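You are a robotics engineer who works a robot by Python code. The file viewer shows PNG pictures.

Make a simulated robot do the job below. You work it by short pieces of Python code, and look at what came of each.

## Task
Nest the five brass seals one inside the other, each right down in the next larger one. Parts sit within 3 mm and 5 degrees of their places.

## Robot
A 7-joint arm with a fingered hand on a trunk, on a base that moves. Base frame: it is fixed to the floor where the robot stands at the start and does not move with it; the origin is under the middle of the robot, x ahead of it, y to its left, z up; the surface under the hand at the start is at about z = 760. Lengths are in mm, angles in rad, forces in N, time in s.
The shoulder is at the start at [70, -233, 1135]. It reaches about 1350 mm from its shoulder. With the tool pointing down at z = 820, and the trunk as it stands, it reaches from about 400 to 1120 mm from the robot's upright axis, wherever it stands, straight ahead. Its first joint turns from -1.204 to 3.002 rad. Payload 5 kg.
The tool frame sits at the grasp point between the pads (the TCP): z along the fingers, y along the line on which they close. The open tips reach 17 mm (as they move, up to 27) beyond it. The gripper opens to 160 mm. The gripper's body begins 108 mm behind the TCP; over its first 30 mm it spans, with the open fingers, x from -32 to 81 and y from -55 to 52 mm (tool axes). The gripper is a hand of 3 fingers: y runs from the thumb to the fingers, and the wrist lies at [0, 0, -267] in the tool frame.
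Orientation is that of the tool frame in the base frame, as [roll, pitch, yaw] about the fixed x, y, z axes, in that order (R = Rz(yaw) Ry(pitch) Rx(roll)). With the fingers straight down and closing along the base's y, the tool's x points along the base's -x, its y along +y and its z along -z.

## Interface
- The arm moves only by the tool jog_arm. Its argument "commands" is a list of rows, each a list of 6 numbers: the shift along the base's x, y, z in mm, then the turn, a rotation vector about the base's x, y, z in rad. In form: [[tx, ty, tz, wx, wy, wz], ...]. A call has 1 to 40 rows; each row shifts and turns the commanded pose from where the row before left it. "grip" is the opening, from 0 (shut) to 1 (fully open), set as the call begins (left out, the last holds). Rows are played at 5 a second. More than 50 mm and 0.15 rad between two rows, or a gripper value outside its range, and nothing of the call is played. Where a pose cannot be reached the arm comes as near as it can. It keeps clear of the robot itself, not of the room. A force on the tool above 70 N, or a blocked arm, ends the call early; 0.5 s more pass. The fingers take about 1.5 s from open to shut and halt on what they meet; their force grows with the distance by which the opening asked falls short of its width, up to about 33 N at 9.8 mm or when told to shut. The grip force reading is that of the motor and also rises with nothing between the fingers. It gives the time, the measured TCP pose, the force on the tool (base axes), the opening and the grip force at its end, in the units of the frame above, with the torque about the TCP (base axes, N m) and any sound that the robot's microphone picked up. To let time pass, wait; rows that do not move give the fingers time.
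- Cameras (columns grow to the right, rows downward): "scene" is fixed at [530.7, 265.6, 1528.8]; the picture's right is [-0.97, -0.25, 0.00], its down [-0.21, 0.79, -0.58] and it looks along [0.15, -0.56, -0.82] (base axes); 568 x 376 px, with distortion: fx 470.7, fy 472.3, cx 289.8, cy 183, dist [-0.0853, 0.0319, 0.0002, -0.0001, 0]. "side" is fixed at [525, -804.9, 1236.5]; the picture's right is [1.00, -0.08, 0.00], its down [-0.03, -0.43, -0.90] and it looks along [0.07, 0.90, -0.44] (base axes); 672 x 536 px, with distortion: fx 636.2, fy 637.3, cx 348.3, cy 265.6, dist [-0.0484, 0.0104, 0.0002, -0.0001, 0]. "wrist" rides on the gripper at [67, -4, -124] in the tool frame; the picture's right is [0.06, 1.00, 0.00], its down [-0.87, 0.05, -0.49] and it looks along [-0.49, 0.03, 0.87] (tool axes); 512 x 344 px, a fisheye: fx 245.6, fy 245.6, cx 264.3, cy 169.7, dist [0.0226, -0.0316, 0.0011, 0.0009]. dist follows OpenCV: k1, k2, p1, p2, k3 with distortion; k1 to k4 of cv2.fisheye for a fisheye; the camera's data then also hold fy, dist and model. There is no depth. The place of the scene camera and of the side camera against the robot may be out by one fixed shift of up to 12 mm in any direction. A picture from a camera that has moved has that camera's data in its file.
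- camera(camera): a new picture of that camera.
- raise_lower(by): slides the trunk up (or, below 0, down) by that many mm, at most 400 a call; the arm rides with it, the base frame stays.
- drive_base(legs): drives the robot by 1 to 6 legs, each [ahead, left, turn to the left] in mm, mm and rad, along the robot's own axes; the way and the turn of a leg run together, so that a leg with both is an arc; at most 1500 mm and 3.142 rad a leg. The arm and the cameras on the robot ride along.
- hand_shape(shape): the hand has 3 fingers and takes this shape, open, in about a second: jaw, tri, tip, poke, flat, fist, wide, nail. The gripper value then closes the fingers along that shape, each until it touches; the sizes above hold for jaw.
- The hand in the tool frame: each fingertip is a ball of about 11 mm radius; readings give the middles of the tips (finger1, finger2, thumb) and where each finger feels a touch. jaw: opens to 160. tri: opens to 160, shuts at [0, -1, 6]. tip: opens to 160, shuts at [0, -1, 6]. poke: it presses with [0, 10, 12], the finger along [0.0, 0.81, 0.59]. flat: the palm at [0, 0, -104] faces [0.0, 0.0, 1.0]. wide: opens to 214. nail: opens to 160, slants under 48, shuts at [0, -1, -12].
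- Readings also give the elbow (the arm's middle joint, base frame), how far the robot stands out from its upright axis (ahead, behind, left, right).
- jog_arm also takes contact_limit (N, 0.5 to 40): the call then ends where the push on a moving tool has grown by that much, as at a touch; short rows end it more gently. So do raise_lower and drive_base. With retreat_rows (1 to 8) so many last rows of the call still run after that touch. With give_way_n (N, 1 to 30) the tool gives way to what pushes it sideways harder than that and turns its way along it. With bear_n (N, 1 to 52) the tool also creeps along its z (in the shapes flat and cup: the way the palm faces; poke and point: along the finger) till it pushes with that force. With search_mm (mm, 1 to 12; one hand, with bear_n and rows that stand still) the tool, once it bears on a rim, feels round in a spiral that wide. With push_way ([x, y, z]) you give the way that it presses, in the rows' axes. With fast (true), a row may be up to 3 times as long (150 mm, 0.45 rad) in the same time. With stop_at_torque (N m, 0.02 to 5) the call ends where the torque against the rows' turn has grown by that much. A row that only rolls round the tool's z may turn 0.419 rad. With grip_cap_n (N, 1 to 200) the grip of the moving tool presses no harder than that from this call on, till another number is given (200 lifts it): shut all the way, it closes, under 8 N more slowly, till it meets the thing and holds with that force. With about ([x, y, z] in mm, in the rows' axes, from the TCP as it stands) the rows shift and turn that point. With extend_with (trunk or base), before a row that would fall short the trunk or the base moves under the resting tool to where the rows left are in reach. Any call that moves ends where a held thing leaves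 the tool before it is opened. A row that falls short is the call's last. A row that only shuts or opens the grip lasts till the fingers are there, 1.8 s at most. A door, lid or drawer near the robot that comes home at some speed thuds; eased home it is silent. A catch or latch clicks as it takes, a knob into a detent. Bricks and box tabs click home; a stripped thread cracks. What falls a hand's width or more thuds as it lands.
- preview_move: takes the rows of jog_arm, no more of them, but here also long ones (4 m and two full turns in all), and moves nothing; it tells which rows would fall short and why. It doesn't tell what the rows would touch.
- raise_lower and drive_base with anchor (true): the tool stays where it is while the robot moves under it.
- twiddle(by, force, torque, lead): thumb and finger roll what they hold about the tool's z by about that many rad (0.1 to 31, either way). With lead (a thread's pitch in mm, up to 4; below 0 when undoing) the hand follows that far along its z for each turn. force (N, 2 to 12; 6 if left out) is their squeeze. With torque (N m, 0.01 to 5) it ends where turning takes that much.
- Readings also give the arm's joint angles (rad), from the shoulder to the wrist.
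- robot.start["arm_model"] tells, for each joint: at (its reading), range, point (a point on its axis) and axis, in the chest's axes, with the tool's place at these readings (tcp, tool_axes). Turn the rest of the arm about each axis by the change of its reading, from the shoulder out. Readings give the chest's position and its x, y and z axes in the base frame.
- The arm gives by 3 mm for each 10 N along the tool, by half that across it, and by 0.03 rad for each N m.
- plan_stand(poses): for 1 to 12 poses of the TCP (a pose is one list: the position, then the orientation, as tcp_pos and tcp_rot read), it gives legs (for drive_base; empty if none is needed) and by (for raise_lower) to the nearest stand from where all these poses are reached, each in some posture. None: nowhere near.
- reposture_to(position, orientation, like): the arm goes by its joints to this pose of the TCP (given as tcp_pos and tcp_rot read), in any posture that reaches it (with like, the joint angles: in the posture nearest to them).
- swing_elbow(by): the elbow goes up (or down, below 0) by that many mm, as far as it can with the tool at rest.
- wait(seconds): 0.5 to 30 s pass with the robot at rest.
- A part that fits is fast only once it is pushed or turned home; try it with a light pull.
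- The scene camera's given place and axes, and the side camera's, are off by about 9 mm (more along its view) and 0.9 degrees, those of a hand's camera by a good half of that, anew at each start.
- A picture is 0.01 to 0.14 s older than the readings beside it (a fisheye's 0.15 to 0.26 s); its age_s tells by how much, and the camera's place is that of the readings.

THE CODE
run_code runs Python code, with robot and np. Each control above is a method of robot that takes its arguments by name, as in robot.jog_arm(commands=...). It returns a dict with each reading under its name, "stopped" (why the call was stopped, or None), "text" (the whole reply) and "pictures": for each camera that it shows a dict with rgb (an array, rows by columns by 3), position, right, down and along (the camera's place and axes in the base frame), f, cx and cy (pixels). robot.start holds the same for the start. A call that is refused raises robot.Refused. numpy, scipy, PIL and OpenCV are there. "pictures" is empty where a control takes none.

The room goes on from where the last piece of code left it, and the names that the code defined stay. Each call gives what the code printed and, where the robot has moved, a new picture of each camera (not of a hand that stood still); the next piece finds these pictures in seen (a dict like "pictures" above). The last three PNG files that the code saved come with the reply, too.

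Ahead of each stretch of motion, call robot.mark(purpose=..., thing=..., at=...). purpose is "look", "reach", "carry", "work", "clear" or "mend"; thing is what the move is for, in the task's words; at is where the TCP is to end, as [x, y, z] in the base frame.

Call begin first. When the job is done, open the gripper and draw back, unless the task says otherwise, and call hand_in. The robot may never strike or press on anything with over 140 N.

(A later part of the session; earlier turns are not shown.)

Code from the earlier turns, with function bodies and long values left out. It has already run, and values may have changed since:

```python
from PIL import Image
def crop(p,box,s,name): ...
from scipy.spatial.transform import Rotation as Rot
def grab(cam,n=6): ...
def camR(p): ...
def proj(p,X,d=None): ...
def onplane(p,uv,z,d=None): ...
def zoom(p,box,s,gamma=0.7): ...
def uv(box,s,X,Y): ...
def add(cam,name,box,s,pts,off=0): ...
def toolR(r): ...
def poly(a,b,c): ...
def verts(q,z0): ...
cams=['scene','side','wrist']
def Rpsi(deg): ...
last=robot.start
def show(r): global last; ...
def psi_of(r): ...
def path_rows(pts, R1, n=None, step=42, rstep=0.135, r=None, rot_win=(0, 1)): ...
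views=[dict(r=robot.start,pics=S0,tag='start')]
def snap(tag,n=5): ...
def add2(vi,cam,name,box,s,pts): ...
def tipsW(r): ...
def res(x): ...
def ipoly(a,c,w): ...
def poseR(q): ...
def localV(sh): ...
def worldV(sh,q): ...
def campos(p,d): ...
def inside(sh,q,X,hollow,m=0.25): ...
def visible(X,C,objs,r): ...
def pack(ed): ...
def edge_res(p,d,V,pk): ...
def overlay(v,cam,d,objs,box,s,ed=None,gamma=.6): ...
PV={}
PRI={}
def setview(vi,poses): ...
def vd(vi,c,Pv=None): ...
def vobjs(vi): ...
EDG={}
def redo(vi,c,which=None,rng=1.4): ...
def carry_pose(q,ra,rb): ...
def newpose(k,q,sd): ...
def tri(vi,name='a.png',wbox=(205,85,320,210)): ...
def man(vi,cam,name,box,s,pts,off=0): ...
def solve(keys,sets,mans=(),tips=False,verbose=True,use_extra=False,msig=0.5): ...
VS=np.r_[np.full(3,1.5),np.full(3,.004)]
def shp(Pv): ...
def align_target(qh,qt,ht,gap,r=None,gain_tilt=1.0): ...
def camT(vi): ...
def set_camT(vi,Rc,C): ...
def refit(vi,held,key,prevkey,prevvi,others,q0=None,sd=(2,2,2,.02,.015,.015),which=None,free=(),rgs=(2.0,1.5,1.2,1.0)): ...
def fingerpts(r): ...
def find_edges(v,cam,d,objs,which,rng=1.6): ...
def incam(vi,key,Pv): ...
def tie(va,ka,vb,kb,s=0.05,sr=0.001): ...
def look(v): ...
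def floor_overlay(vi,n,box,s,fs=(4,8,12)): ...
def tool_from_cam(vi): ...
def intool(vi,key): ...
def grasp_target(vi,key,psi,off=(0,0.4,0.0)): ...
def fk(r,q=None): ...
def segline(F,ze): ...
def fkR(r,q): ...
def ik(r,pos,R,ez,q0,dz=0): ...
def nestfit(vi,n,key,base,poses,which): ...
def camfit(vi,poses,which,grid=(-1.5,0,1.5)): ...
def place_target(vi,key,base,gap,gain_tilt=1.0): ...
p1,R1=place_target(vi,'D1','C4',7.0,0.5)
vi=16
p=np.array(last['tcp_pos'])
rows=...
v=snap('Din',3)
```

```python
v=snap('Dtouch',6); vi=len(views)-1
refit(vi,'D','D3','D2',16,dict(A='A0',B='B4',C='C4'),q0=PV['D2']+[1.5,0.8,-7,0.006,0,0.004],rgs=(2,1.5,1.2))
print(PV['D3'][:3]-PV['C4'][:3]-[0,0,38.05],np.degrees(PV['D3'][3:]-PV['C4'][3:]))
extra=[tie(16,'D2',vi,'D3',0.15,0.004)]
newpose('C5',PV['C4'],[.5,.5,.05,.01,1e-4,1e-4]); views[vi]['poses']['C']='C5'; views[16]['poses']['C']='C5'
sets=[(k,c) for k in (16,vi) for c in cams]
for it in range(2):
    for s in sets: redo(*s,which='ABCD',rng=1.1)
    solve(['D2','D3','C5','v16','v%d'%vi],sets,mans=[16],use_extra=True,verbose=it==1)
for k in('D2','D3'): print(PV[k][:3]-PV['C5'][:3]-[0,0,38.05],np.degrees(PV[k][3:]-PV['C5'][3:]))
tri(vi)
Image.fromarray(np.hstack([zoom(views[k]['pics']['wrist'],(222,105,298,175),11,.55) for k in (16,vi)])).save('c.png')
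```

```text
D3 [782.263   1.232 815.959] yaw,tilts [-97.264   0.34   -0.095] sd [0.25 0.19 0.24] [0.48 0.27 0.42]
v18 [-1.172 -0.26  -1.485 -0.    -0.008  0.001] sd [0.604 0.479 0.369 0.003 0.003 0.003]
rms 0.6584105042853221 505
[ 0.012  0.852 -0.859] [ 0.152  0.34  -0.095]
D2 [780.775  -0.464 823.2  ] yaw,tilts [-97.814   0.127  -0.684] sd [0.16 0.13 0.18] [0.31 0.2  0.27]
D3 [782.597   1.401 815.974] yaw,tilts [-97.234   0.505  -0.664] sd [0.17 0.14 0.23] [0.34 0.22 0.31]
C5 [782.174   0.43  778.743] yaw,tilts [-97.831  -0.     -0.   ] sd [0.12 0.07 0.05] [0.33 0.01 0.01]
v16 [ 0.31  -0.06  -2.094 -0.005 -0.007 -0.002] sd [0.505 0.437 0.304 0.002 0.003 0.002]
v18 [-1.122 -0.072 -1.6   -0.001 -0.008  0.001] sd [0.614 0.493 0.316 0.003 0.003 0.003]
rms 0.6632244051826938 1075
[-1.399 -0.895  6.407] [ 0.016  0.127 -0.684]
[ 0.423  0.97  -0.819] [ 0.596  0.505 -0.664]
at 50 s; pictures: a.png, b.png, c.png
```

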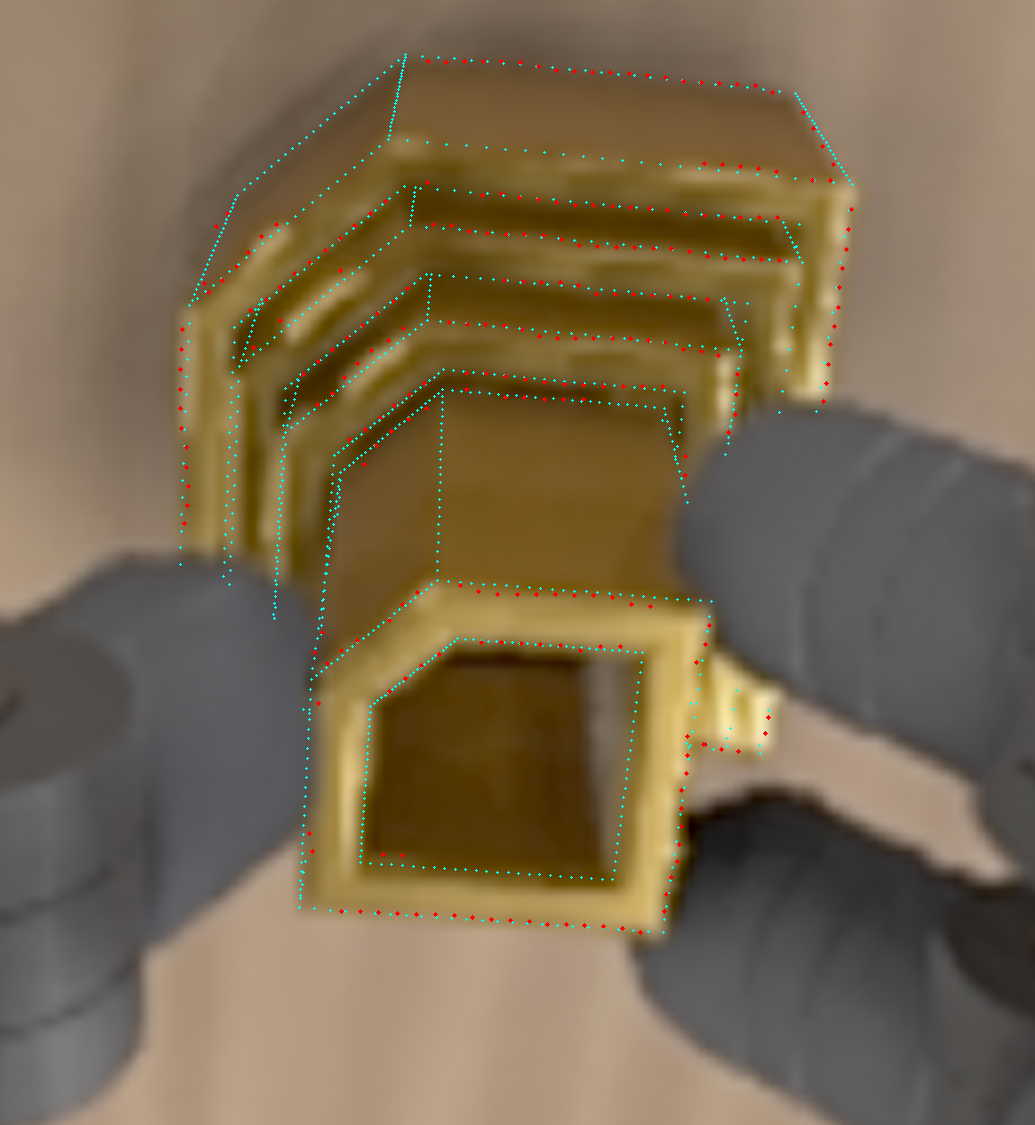

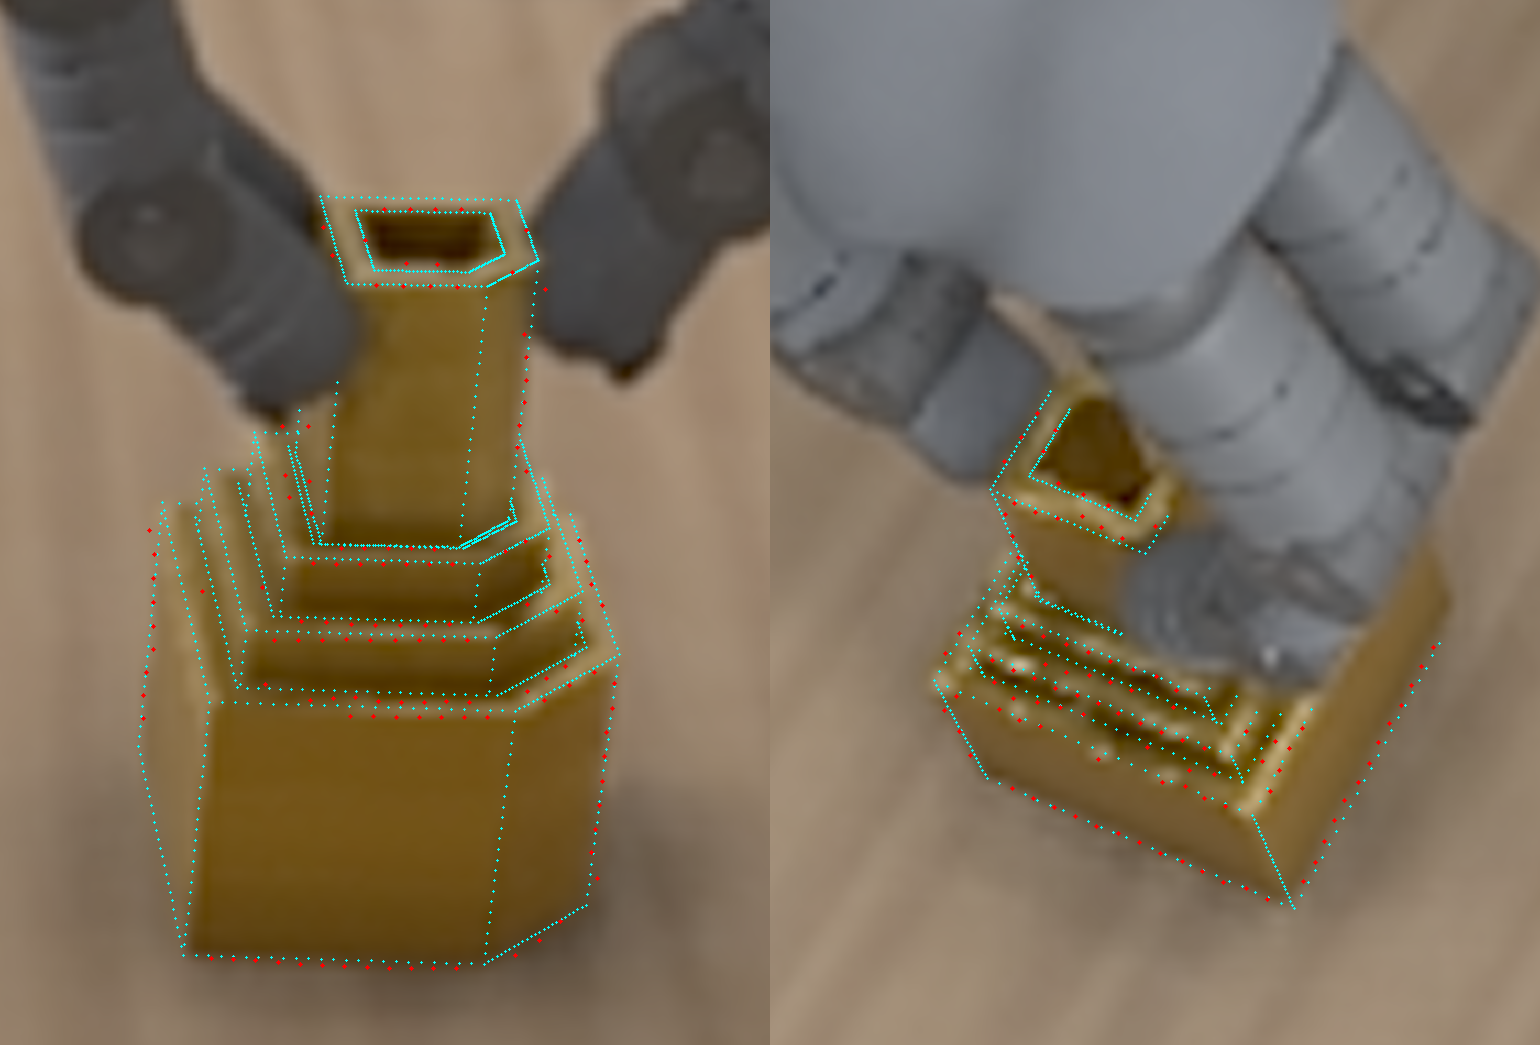

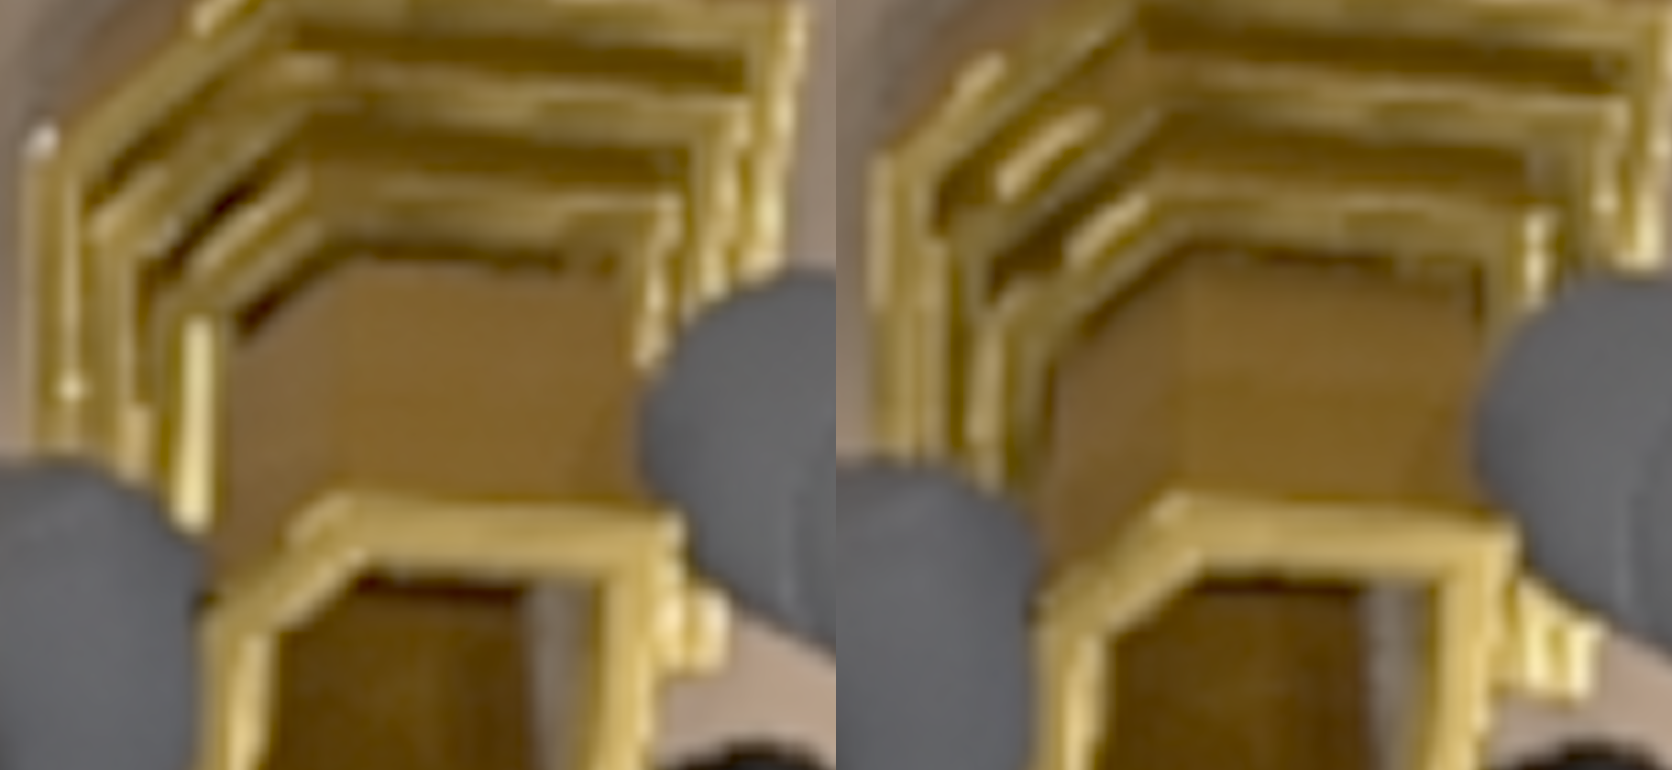

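```python
p=np.array(last['tcp_pos'])
robot.mark(purpose="carry",thing="fourth brass seal",at=list(p+[-0.3,-1.0,-18]))
rows=[[-0.3,-1.0,0.2,0,0,-0.004],[0,0,-0.7,0,0,0],[0,0,-1.5,0,0,0],[0,0,-2,0,0,0],[0,0,-3,0,0,0],[0,0,-3,0,0,0],[0,0,-3,0,0,0],[0,0,-3,0,0,0],[0,0,-2,0,0,0]]
show(robot.jog_arm(commands=rows,contact_limit=5)); print(last['stopped'])
v=snap('Din2',4); look(v)
```

```text
t: 52.0
tcp_pos: [783.4, -0.3, 834.9]
tcp_rot: [3.13, 0.003, -1.681]
wrist_force: [-0.3, 0.0, -0.7]
ft_torque: [-0.04, 0.0, -0.02]
gripper_width: 21.8
grasp_force: 11.6
shape: tip
fingertips: [[14.5, 22.1, 5.9], [-15.3, 21.3, 5.6], [0.4, -21.8, 4.9]]
touch: [[13.3, 13.4, 5.3], [-12.8, 12.7, 5.7], [0.4, -11.3, 4.9]]
joint angles: [2.316, 0.197, -2.253, 1.667, -0.995, 0.682, -0.047]
joints allow a turn about the tool's z of: [3.142, -3.142]
robot x, y, heading: [2.2, -0.2, 0.004]
chest position: [4.5, -3.7, 974.0]
stops so far: 1
psi 83.69 z axis [-0.011  0.004 -1.   ]
None
at 52 s; pictures: scene, wrist, side, a.png, b.png
```

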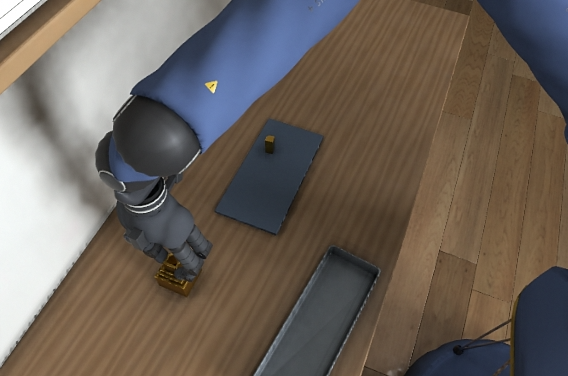

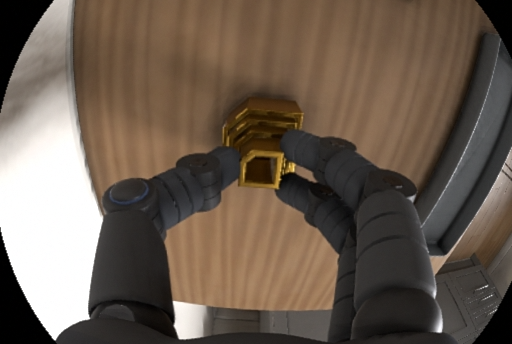

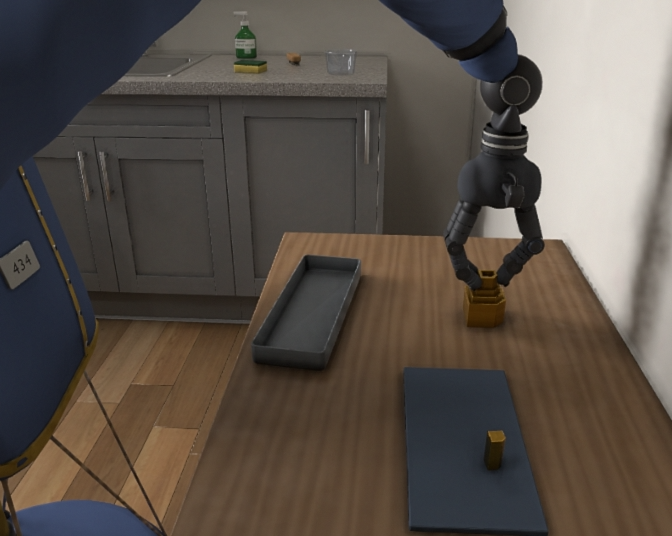

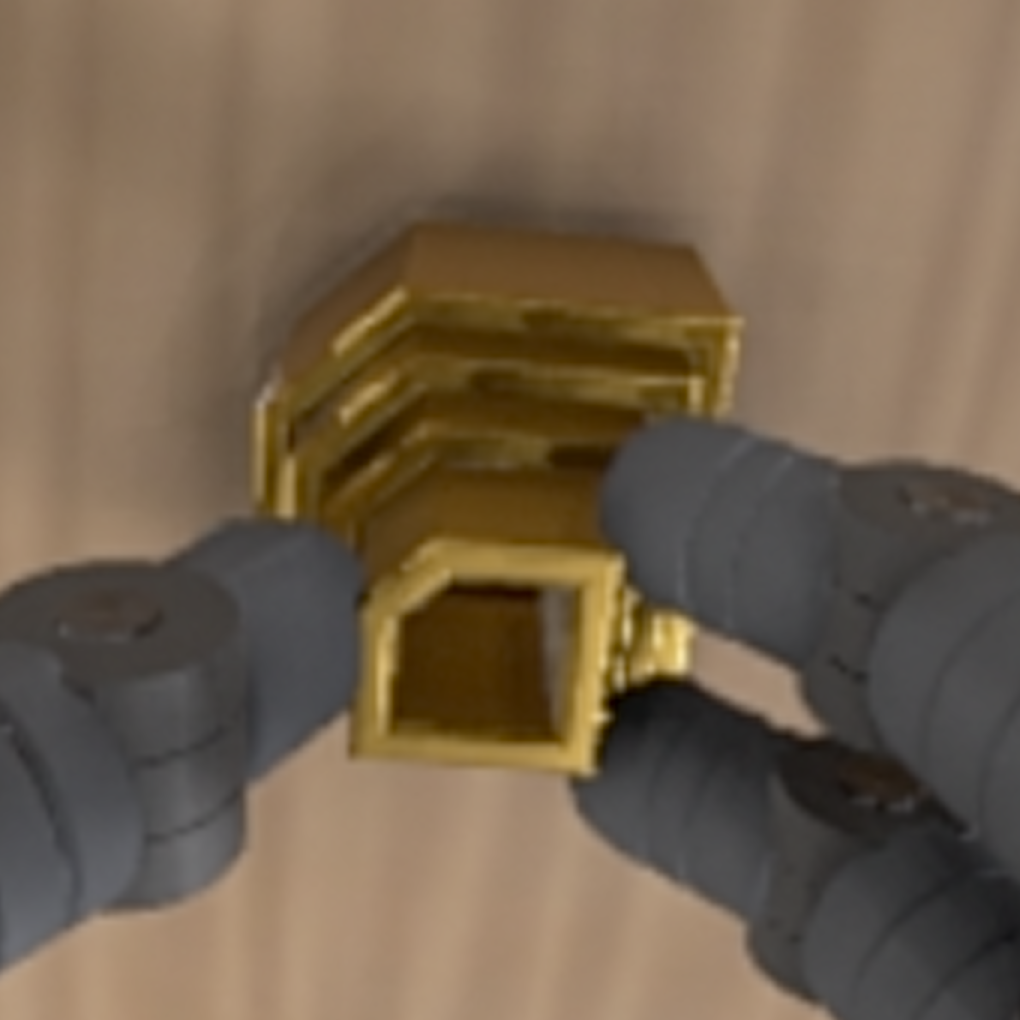

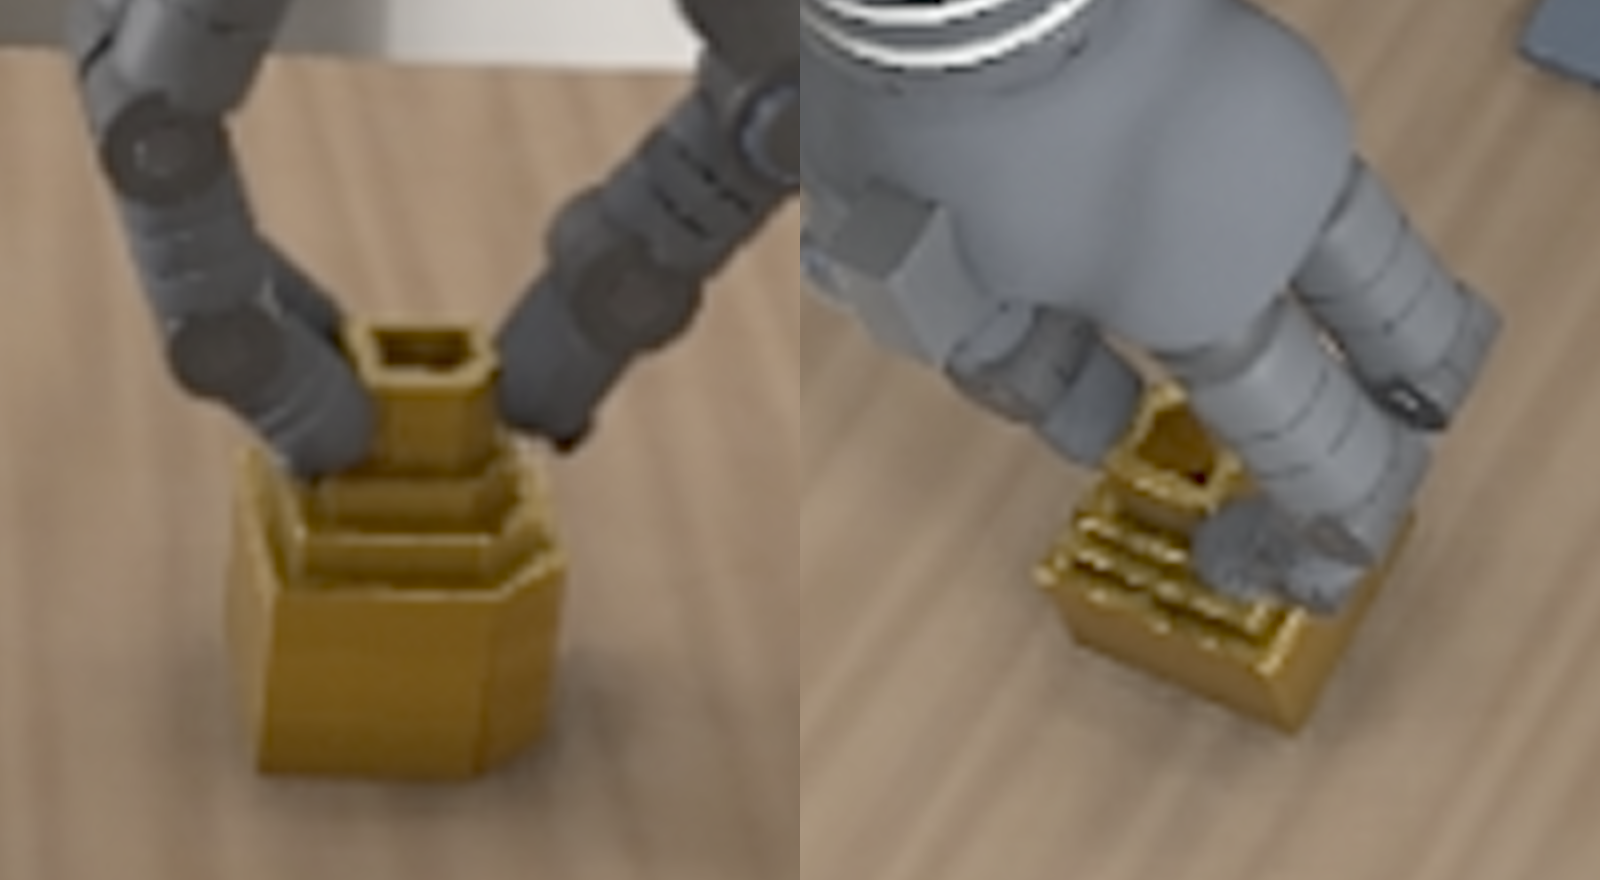

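```python
robot.mark(purpose="clear",thing="fourth brass seal",at=last['tcp_pos'])
show(robot.jog_arm(commands=[[0]*6],grip=0.23))
v=snap('Ddown'); vi=len(views)-1
nestfit(vi,'D','D4','C5',dict(A='A0',B='B4',C='C5'),'ABCD'); tri(vi); viD=vi
```

```text
t: 53.2
tcp_pos: [783.1, -0.5, 834.6]
tcp_rot: [3.13, 0.003, -1.681]
wrist_force: [-0.4, -0.1, 0.6]
mean force: [0.25, 0.07, -0.66]
ft_torque: [0.0, -0.01, 0.02]
gripper_width: 35.2
grasp_force: 0.1
shape: tip
fingertips: [[15.0, 29.5, 5.8], [-14.8, 28.1, 7.1], [-0.3, -29.9, 4.5]]
joint angles: [2.316, 0.197, -2.253, 1.667, -0.995, 0.682, -0.047]
joints allow a turn about the tool's z of: [3.142, -3.142]
robot x, y, heading: [2.2, -0.2, 0.004]
chest position: [4.3, -3.7, 974.0]
stops so far: 1
psi 83.69 z axis [-0.011  0.004 -1.   ]
D4 [782.47    0.145 786.942] yaw,tilts [-97.778  -0.     -0.   ] sd [0.11 0.13 0.23] [0.49 0.01 0.01]
v20 [ 0.321 -0.128 -1.186 -0.004 -0.001  0.003] sd [0.512 0.37  0.216 0.002 0.003 0.002]
rms 0.6410412503251764 546
[ 0.296 -0.285  8.199] [ 0.052 -0.     0.   ]
at 53 s; pictures: scene, wrist, side, a.png, b.png
```

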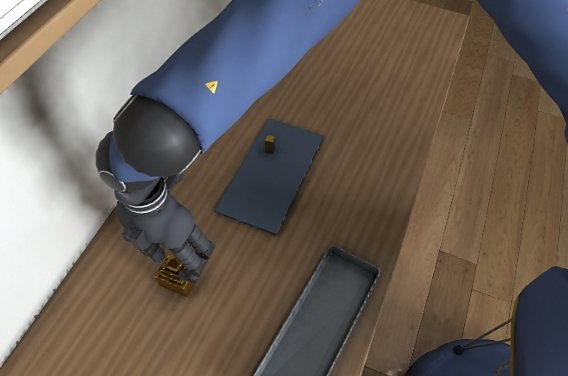

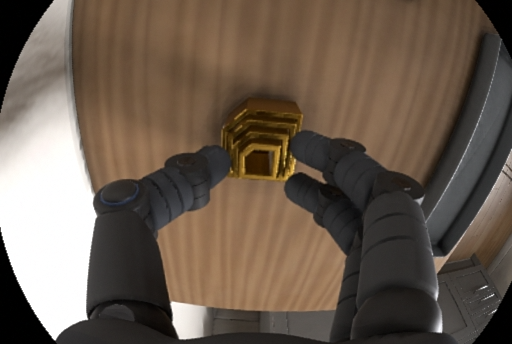

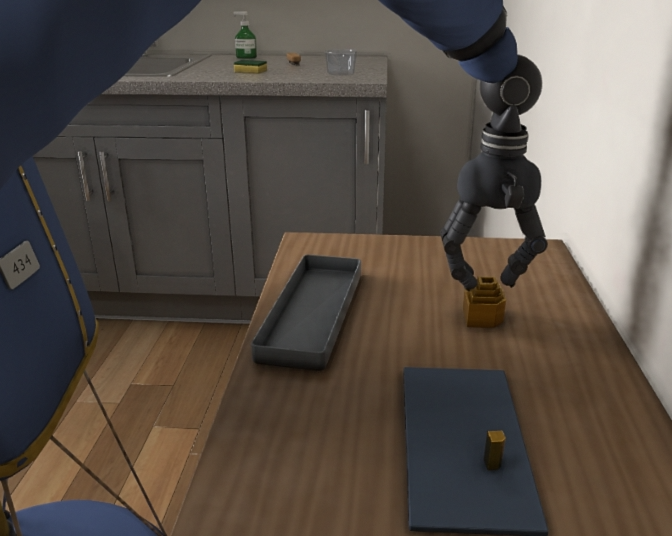

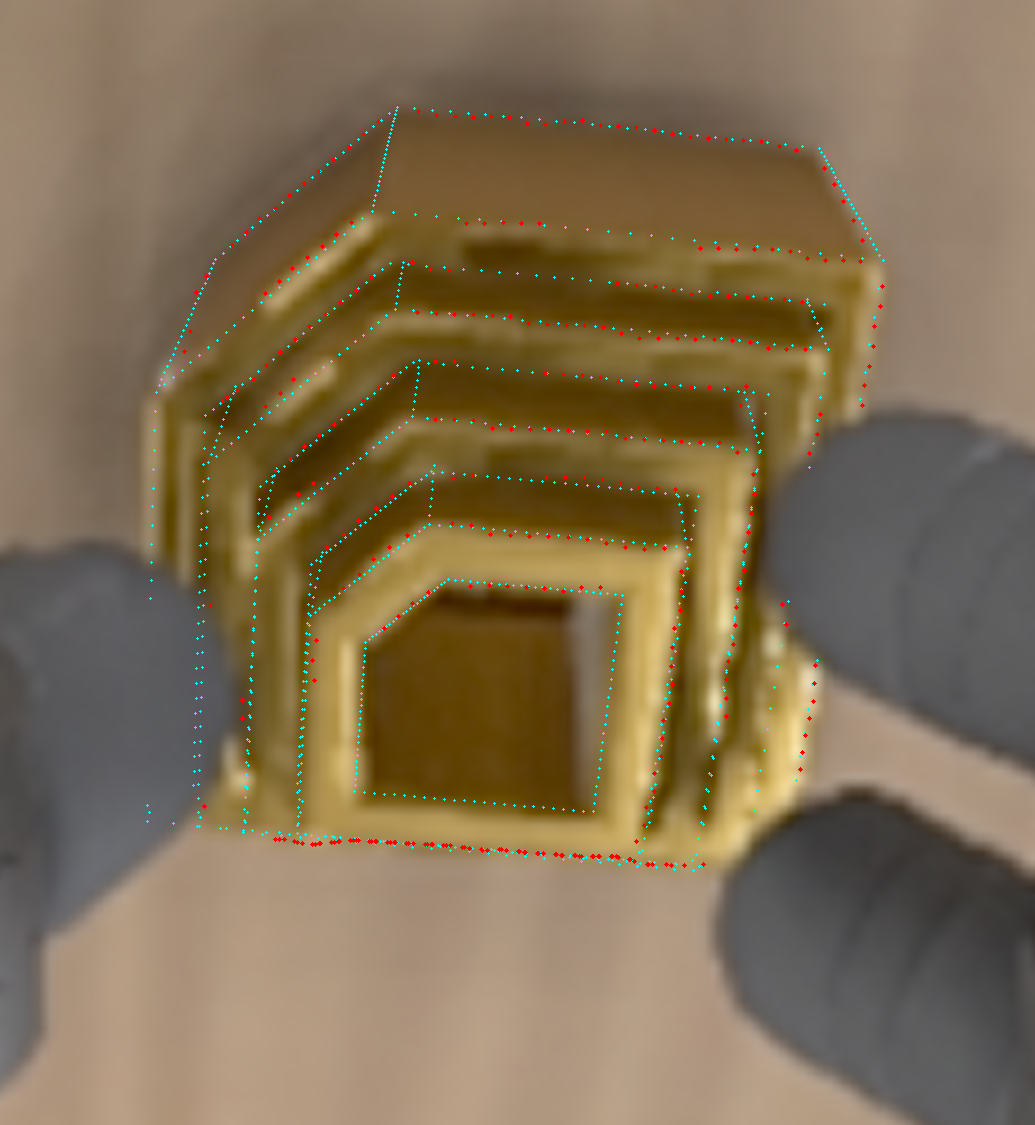

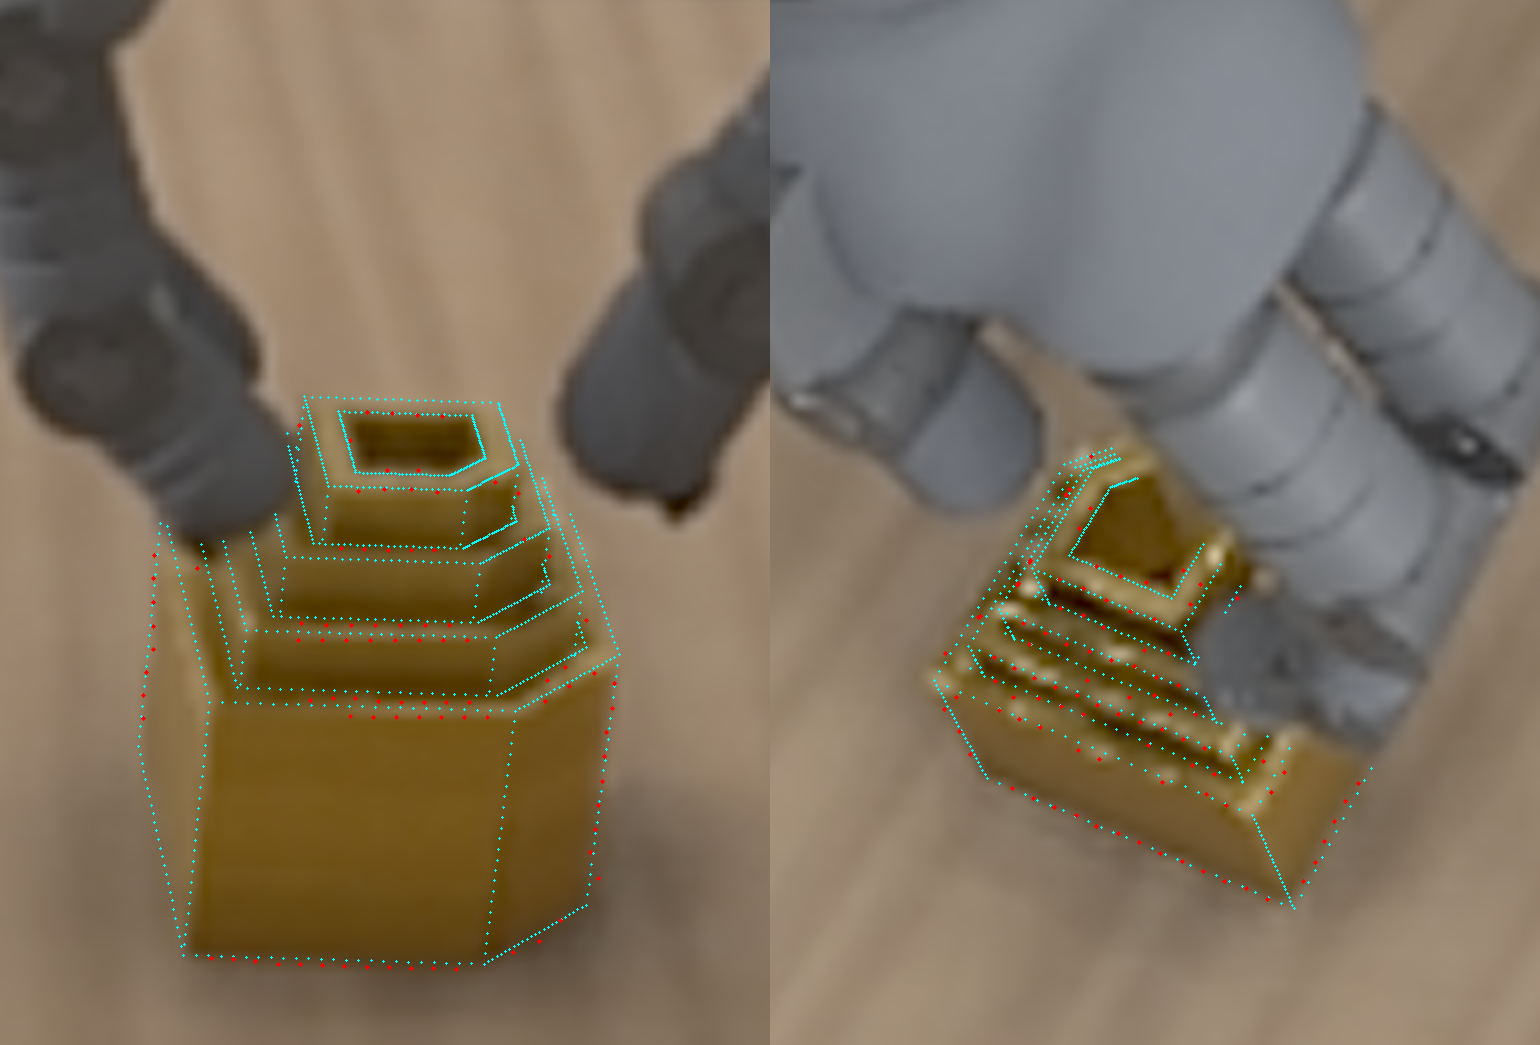

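```python
p=np.array(last['tcp_pos'])
tgt=[709.8,-310.1,840]
robot.mark(purpose="reach",thing="smallest brass seal",at=tgt)
rows=path_rows([p+[0,-2,50],[750,-130,865],[709.8,-310.1,870],tgt],Rpsi(90.8),step=42,rot_win=(0.1,0.95))
print((np.cumsum(np.array(rows)[:,:3],0)+p).round())
print(robot.preview_move(commands=rows)['text'])
show(robot.jog_arm(commands=rows,grip=0.2))
v=snap('aboveE'); vi=len(views)-1
camfit(vi,dict(E='E0'),'E',grid=(-2,-1,0,1,2))
print(intool(vi,'E0'),tool_from_cam(vi)[0]-last['tcp_pos'])
Image.fromarray(overlay(views[vi],'wrist',vd(vi,'wrist'),vobjs(vi),(200,100,320,210),10,EDG[vi,'wrist'][0])).save('a.png')
```

```text
[[ 781.   -8.  850.]
 [ 776.  -29.  861.]
 [ 769.  -59.  866.]
 [ 760.  -94.  868.]
 [ 751. -132.  868.]
 [ 742. -171.  867.]
 [ 733. -209.  865.]
 [ 725. -244.  861.]
 [ 718. -275.  857.]
 [ 713. -298.  851.]
 [ 710. -310.  840.]]
every row is in reach
fingertips at the last pose, as now bent (base frame): [[682.0, -324.0, 834.0], [682.0, -294.0, 833.0], [741.0, -309.0, 835.0]]
t: 55.9
tcp_pos: [710.2, -309.2, 840.4]
tcp_rot: [-3.138, -0.001, -1.56]
wrist_force: [-0.9, -0.1, 0.1]
ft_torque: [0.0, 0.0, 0.0]
gripper_width: 31.0
grasp_force: 0.0
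shape: tip
fingertips: [[14.8, 25.8, 6.3], [-15.0, 27.7, 7.6], [0.1, -28.1, 5.6]]
joint angles: [2.429, 0.716, -2.327, 1.929, -1.241, 0.522, -0.522]
joints allow a turn about the tool's z of: [3.491, -2.443]
robot x, y, heading: [2.2, -0.2, 0.004]
chest position: [3.7, -3.6, 975.7]
stops so far: 1
psi 90.62 z axis [ 0.004 -0.001 -1.   ]
v21 [-0.672  0.961  0.086  0.002  0.     0.   ] sd [0.484 0.49  0.908 0.003 0.003 0.003]
rms 0.49719827166663616 56
(array([ 2.055,  1.625, 69.369]), array([ 1.954,  1.555, 31.369]), np.float64(-0.3008849841018655)) [-0.735  0.978  0.547]
at 56 s; pictures: scene, wrist, side, a.png
```

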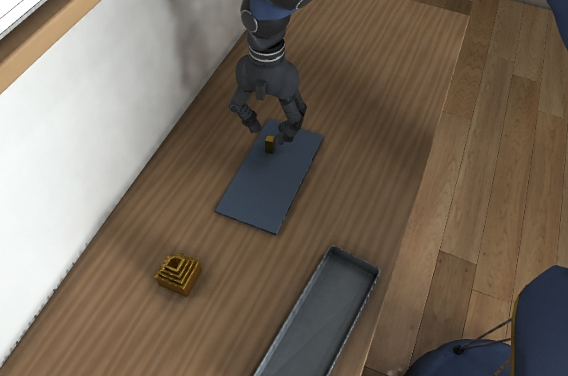

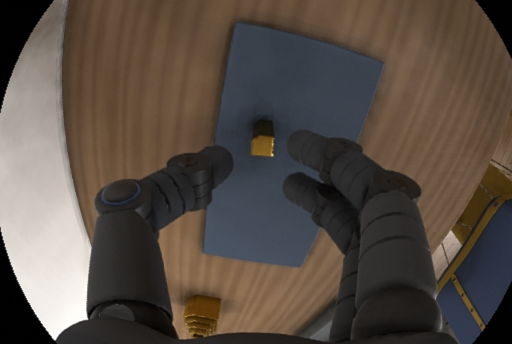

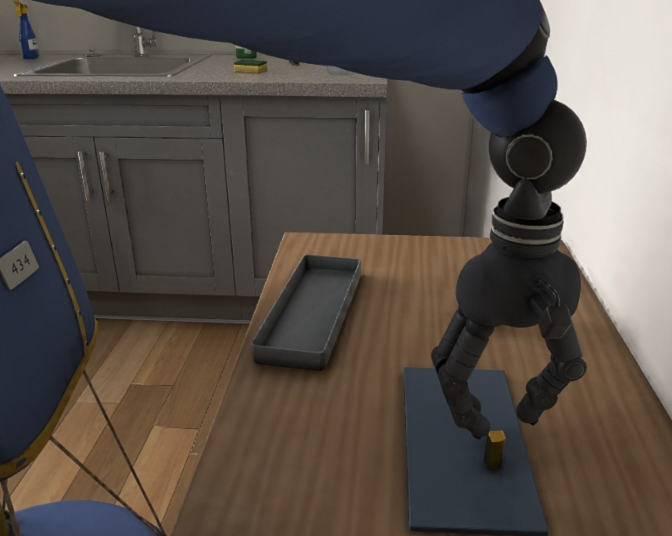

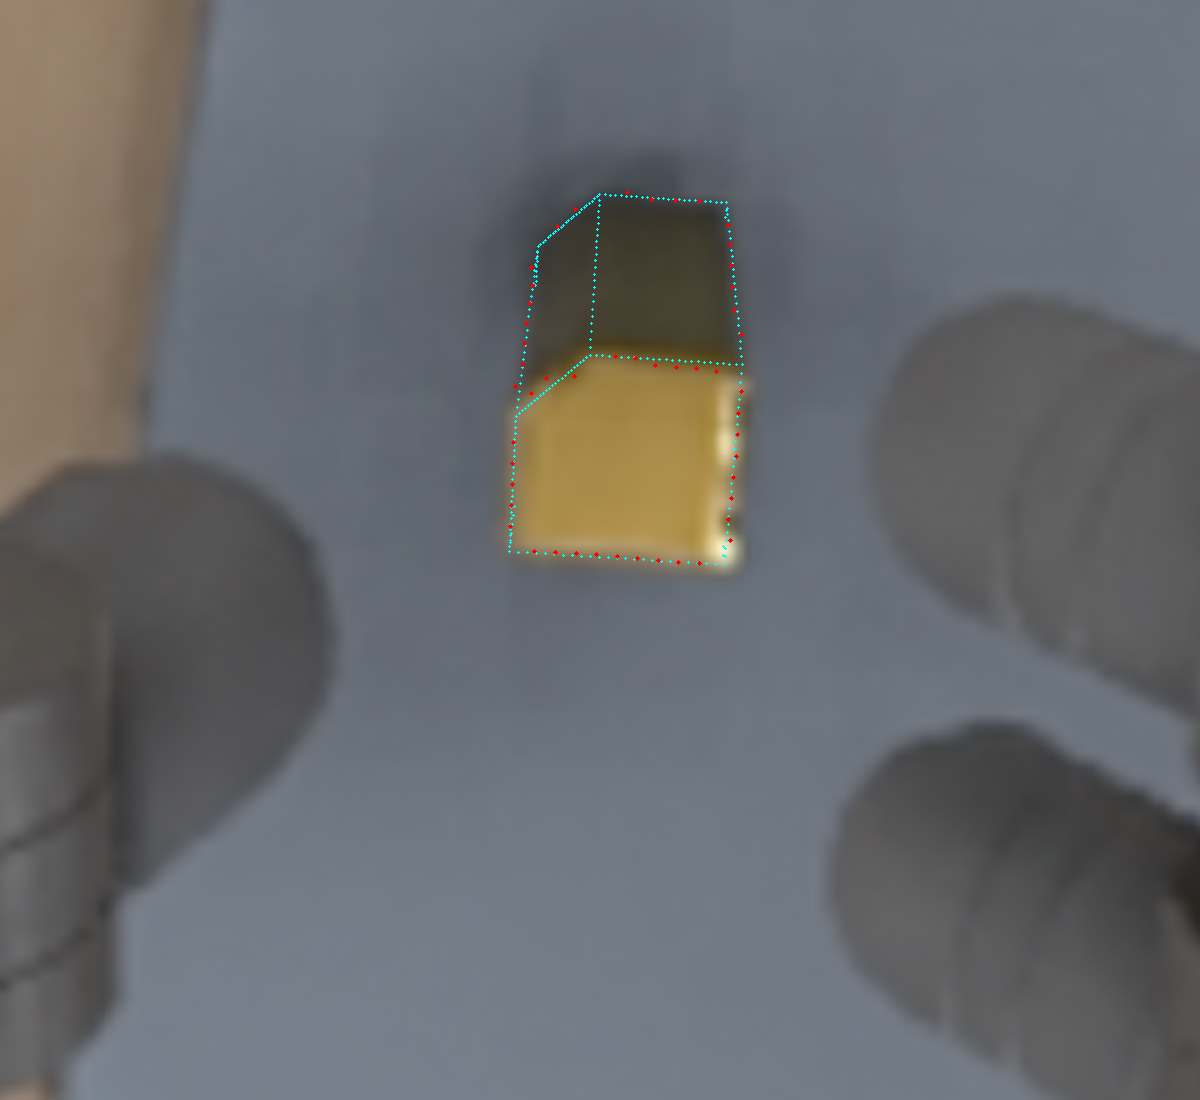

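```python
p1,R1=grasp_target(vi,'E0',np.degrees(PV['E0'][3])+180,off=(-0.1,1.7,-0.4))
print(p1)
robot.mark(purpose="reach",thing="smallest brass seal",at=list(p1))
show(robot.jog_arm(commands=path_rows([p1+[0,0,18],p1],R1,step=11)))
v=snap('atE'); vi=len(views)-1
camfit(vi,dict(E='E0'),'E',grid=(-2,-1,0,1,2))
print(intool(vi,'E0'),tool_from_cam(vi)[0]-last['tcp_pos'])
Image.fromarray(overlay(views[vi],'wrist',vd(vi,'wrist'),vobjs(vi),(200,100,320,210),10,EDG[vi,'wrist'][0])).save('a.png')
```

```text
[ 710.421 -311.159  808.623]
t: 57.0
tcp_pos: [711.8, -311.9, 807.1]
tcp_rot: [-3.141, -0.001, -1.55]
wrist_force: [0.3, 0.1, -0.1]
ft_torque: [0.0, -0.03, -0.03]
gripper_width: 31.0
grasp_force: 0.0
shape: tip
fingertips: [[14.8, 25.8, 6.3], [-15.0, 27.7, 7.6], [0.1, -28.1, 5.6]]
joint angles: [2.386, 0.726, -2.33, 1.941, -1.216, 0.476, -0.517]
joints allow a turn about the tool's z of: [3.491, -2.443]
robot x, y, heading: [2.2, -0.2, 0.004]
chest position: [3.8, -3.5, 975.6]
stops so far: 1
psi 91.19 z axis [ 0.001 -0.001 -1.   ]
v22 [ 0.594  1.791 -1.169  0.002  0.     0.001] sd [0.423 0.427 0.925 0.003 0.003 0.003]
rms 0.6067320672595006 48
(array([-1.232,  2.145, 38.2  ]), array([-1.281,  2.156,  0.2  ]), np.float64(0.34692461740611014)) [-1.635  0.557  2.667]
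at 57 s; pictures: scene, wrist, side, a.png
```

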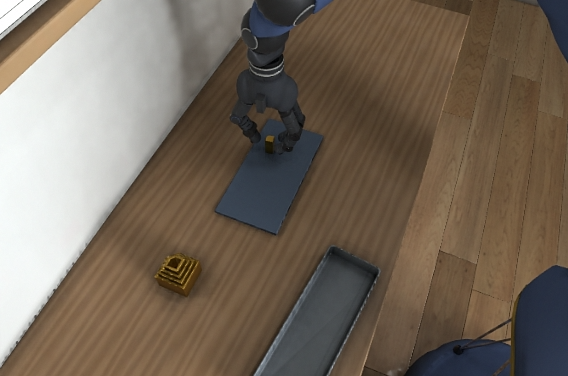

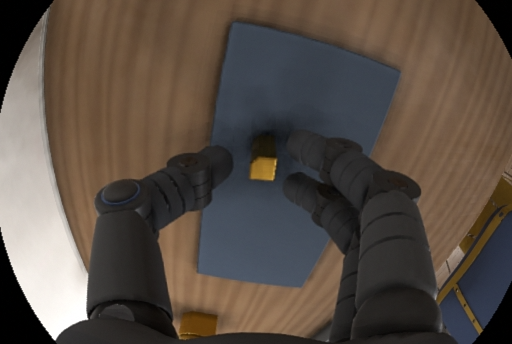

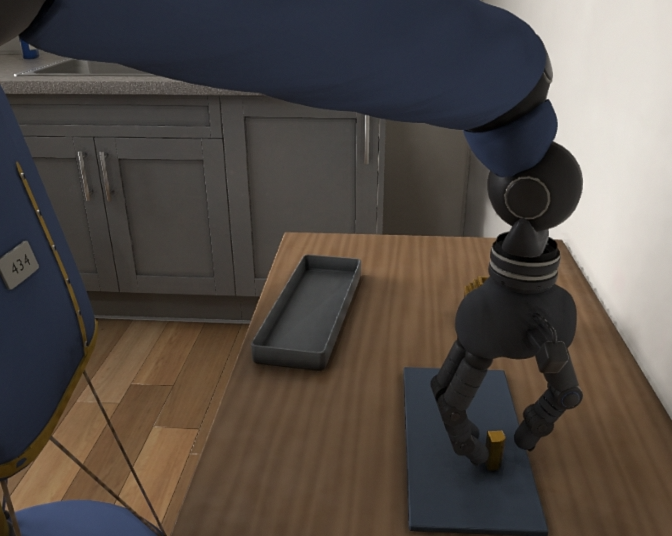

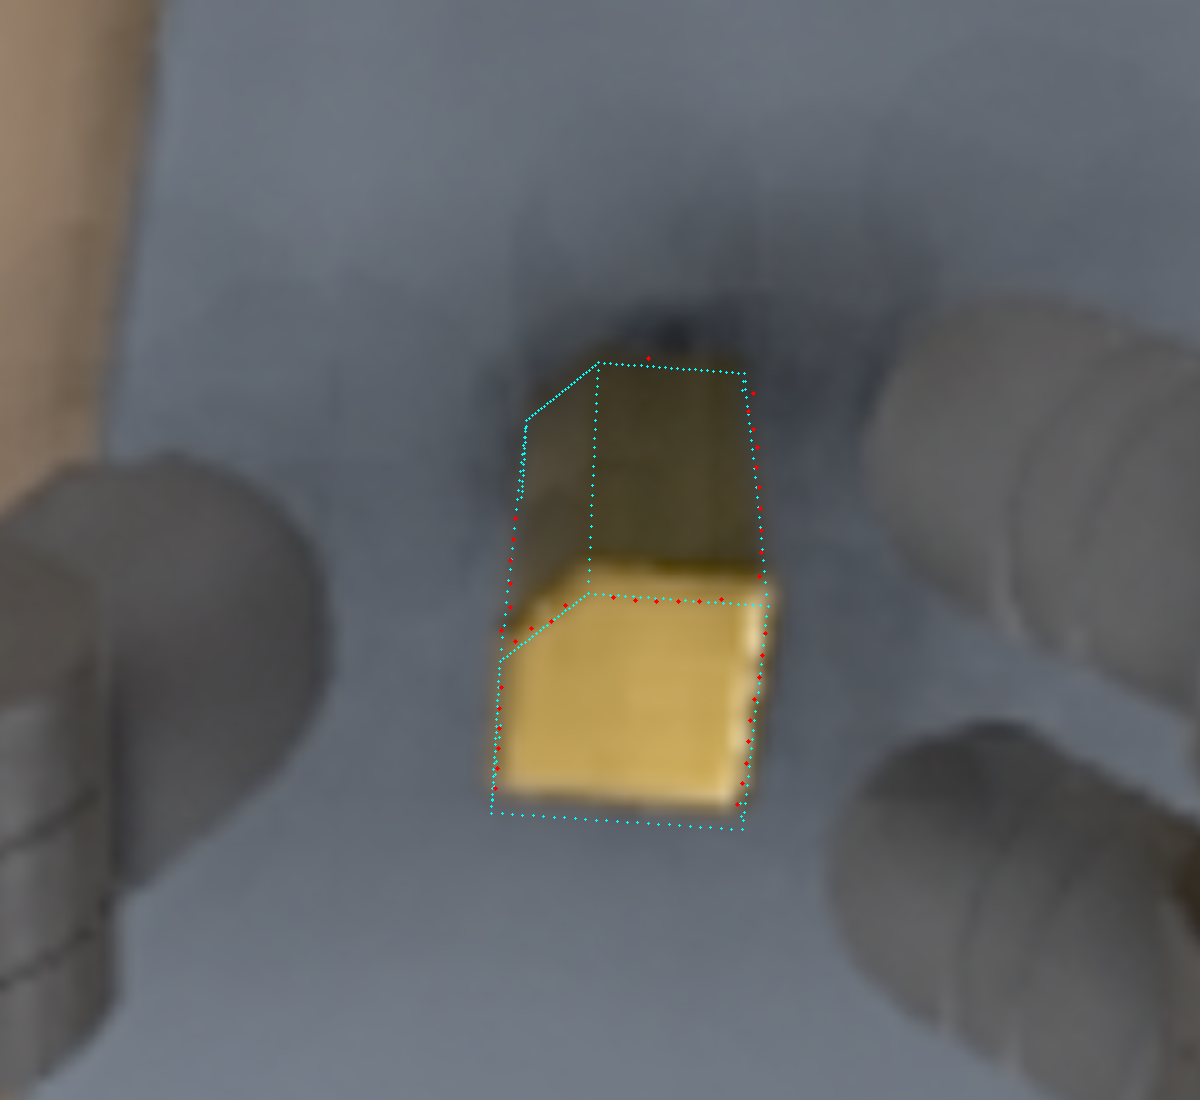

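```python
man(vi,'wrist','E',(200,100),10,{0:(582,564),1:(502,635),2:(494,790),3:(742,808),4:(775,578),5:(600,340),9:(746,352)})
solve(['v%d'%vi],[],mans=[vi],verbose=False)
for rg in (1.0,1.0):
    redo(vi,'wrist','E',rg); solve(['v%d'%vi],[(vi,'wrist')],mans=[vi],verbose=False)
it_=intool(vi,'E0'); print(it_)
if abs(it_[1][0]+0.1)<0.8 and abs(it_[1][1]-1.7)<0.9:
    show(robot.jog_arm(commands=[[0]*6],grip=0.0,grip_cap_n=6))
    v=snap('gripE'); vi=len(views)-1
    newpose('E1',PV['E0'],[2,2,.5,.08,.05,.05]); setview(vi,dict(E='E1'))
    Rc,C=camT(vi-1); set_camT(vi,Rc,C)
    for rg in (2.2,1.6,1.0):
        for c in cams: redo(vi,c,'E',rg)
        solve(['E1'],[(vi,c) for c in cams],verbose=rg==1.0)
    print(intool(vi,'E1'))
Image.fromarray(overlay(views[vi],'wrist',vd(vi,'wrist'),vobjs(vi),(200,100,320,210),10,EDG[vi,'wrist'][0])).save('a.png')
Image.fromarray(overlay(views[vi],'side',vd(vi,'side'),vobjs(vi),(455,405,540,485),10,EDG.get((vi,'side'),[None])[0])).save('b.png')
```

```text
(array([ 0.152,  2.139, 38.809]), array([0.047, 2.179, 0.809]), np.float64(0.3500166809085455))
t: 58.3
tcp_pos: [711.8, -312.0, 807.0]
tcp_rot: [-3.141, -0.001, -1.55]
wrist_force: [-0.1, -0.4, 0.6]
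mean force: [-0.19, -0.18, -0.02]
ft_torque: [-0.01, 0.0, -0.03]
gripper_width: 9.2
grasp_force: 4.2
shape: tip
fingertips: [[14.5, 13.4, 6.1], [-15.3, 14.6, 5.6], [0.3, -18.3, 4.7]]
touch: [[7.9, 7.8, 5.9], [-8.0, 9.2, 6.4], [1.1, -8.3, 4.7]]
joint angles: [2.386, 0.726, -2.33, 1.941, -1.216, 0.475, -0.517]
joints allow a turn about the tool's z of: [3.491, -2.443]
robot x, y, heading: [2.2, -0.2, 0.004]
chest position: [3.8, -3.5, 975.6]
stops so far: 1
psi 91.19 z axis [ 0.001 -0.001 -1.   ]
E1 [ 710.137 -308.651  771.592] yaw,tilts [-85.063  -0.182  -0.684] sd [0.4  0.48 0.28] [0.9  0.7  0.62]
rms 0.5935801454427267 84
(array([-1.258, -0.041, 38.788]), array([-1.493,  0.45 ,  0.792]), np.float64(-3.7913798750661414))
at 58 s; pictures: scene, wrist, side, a.png, b.png
```

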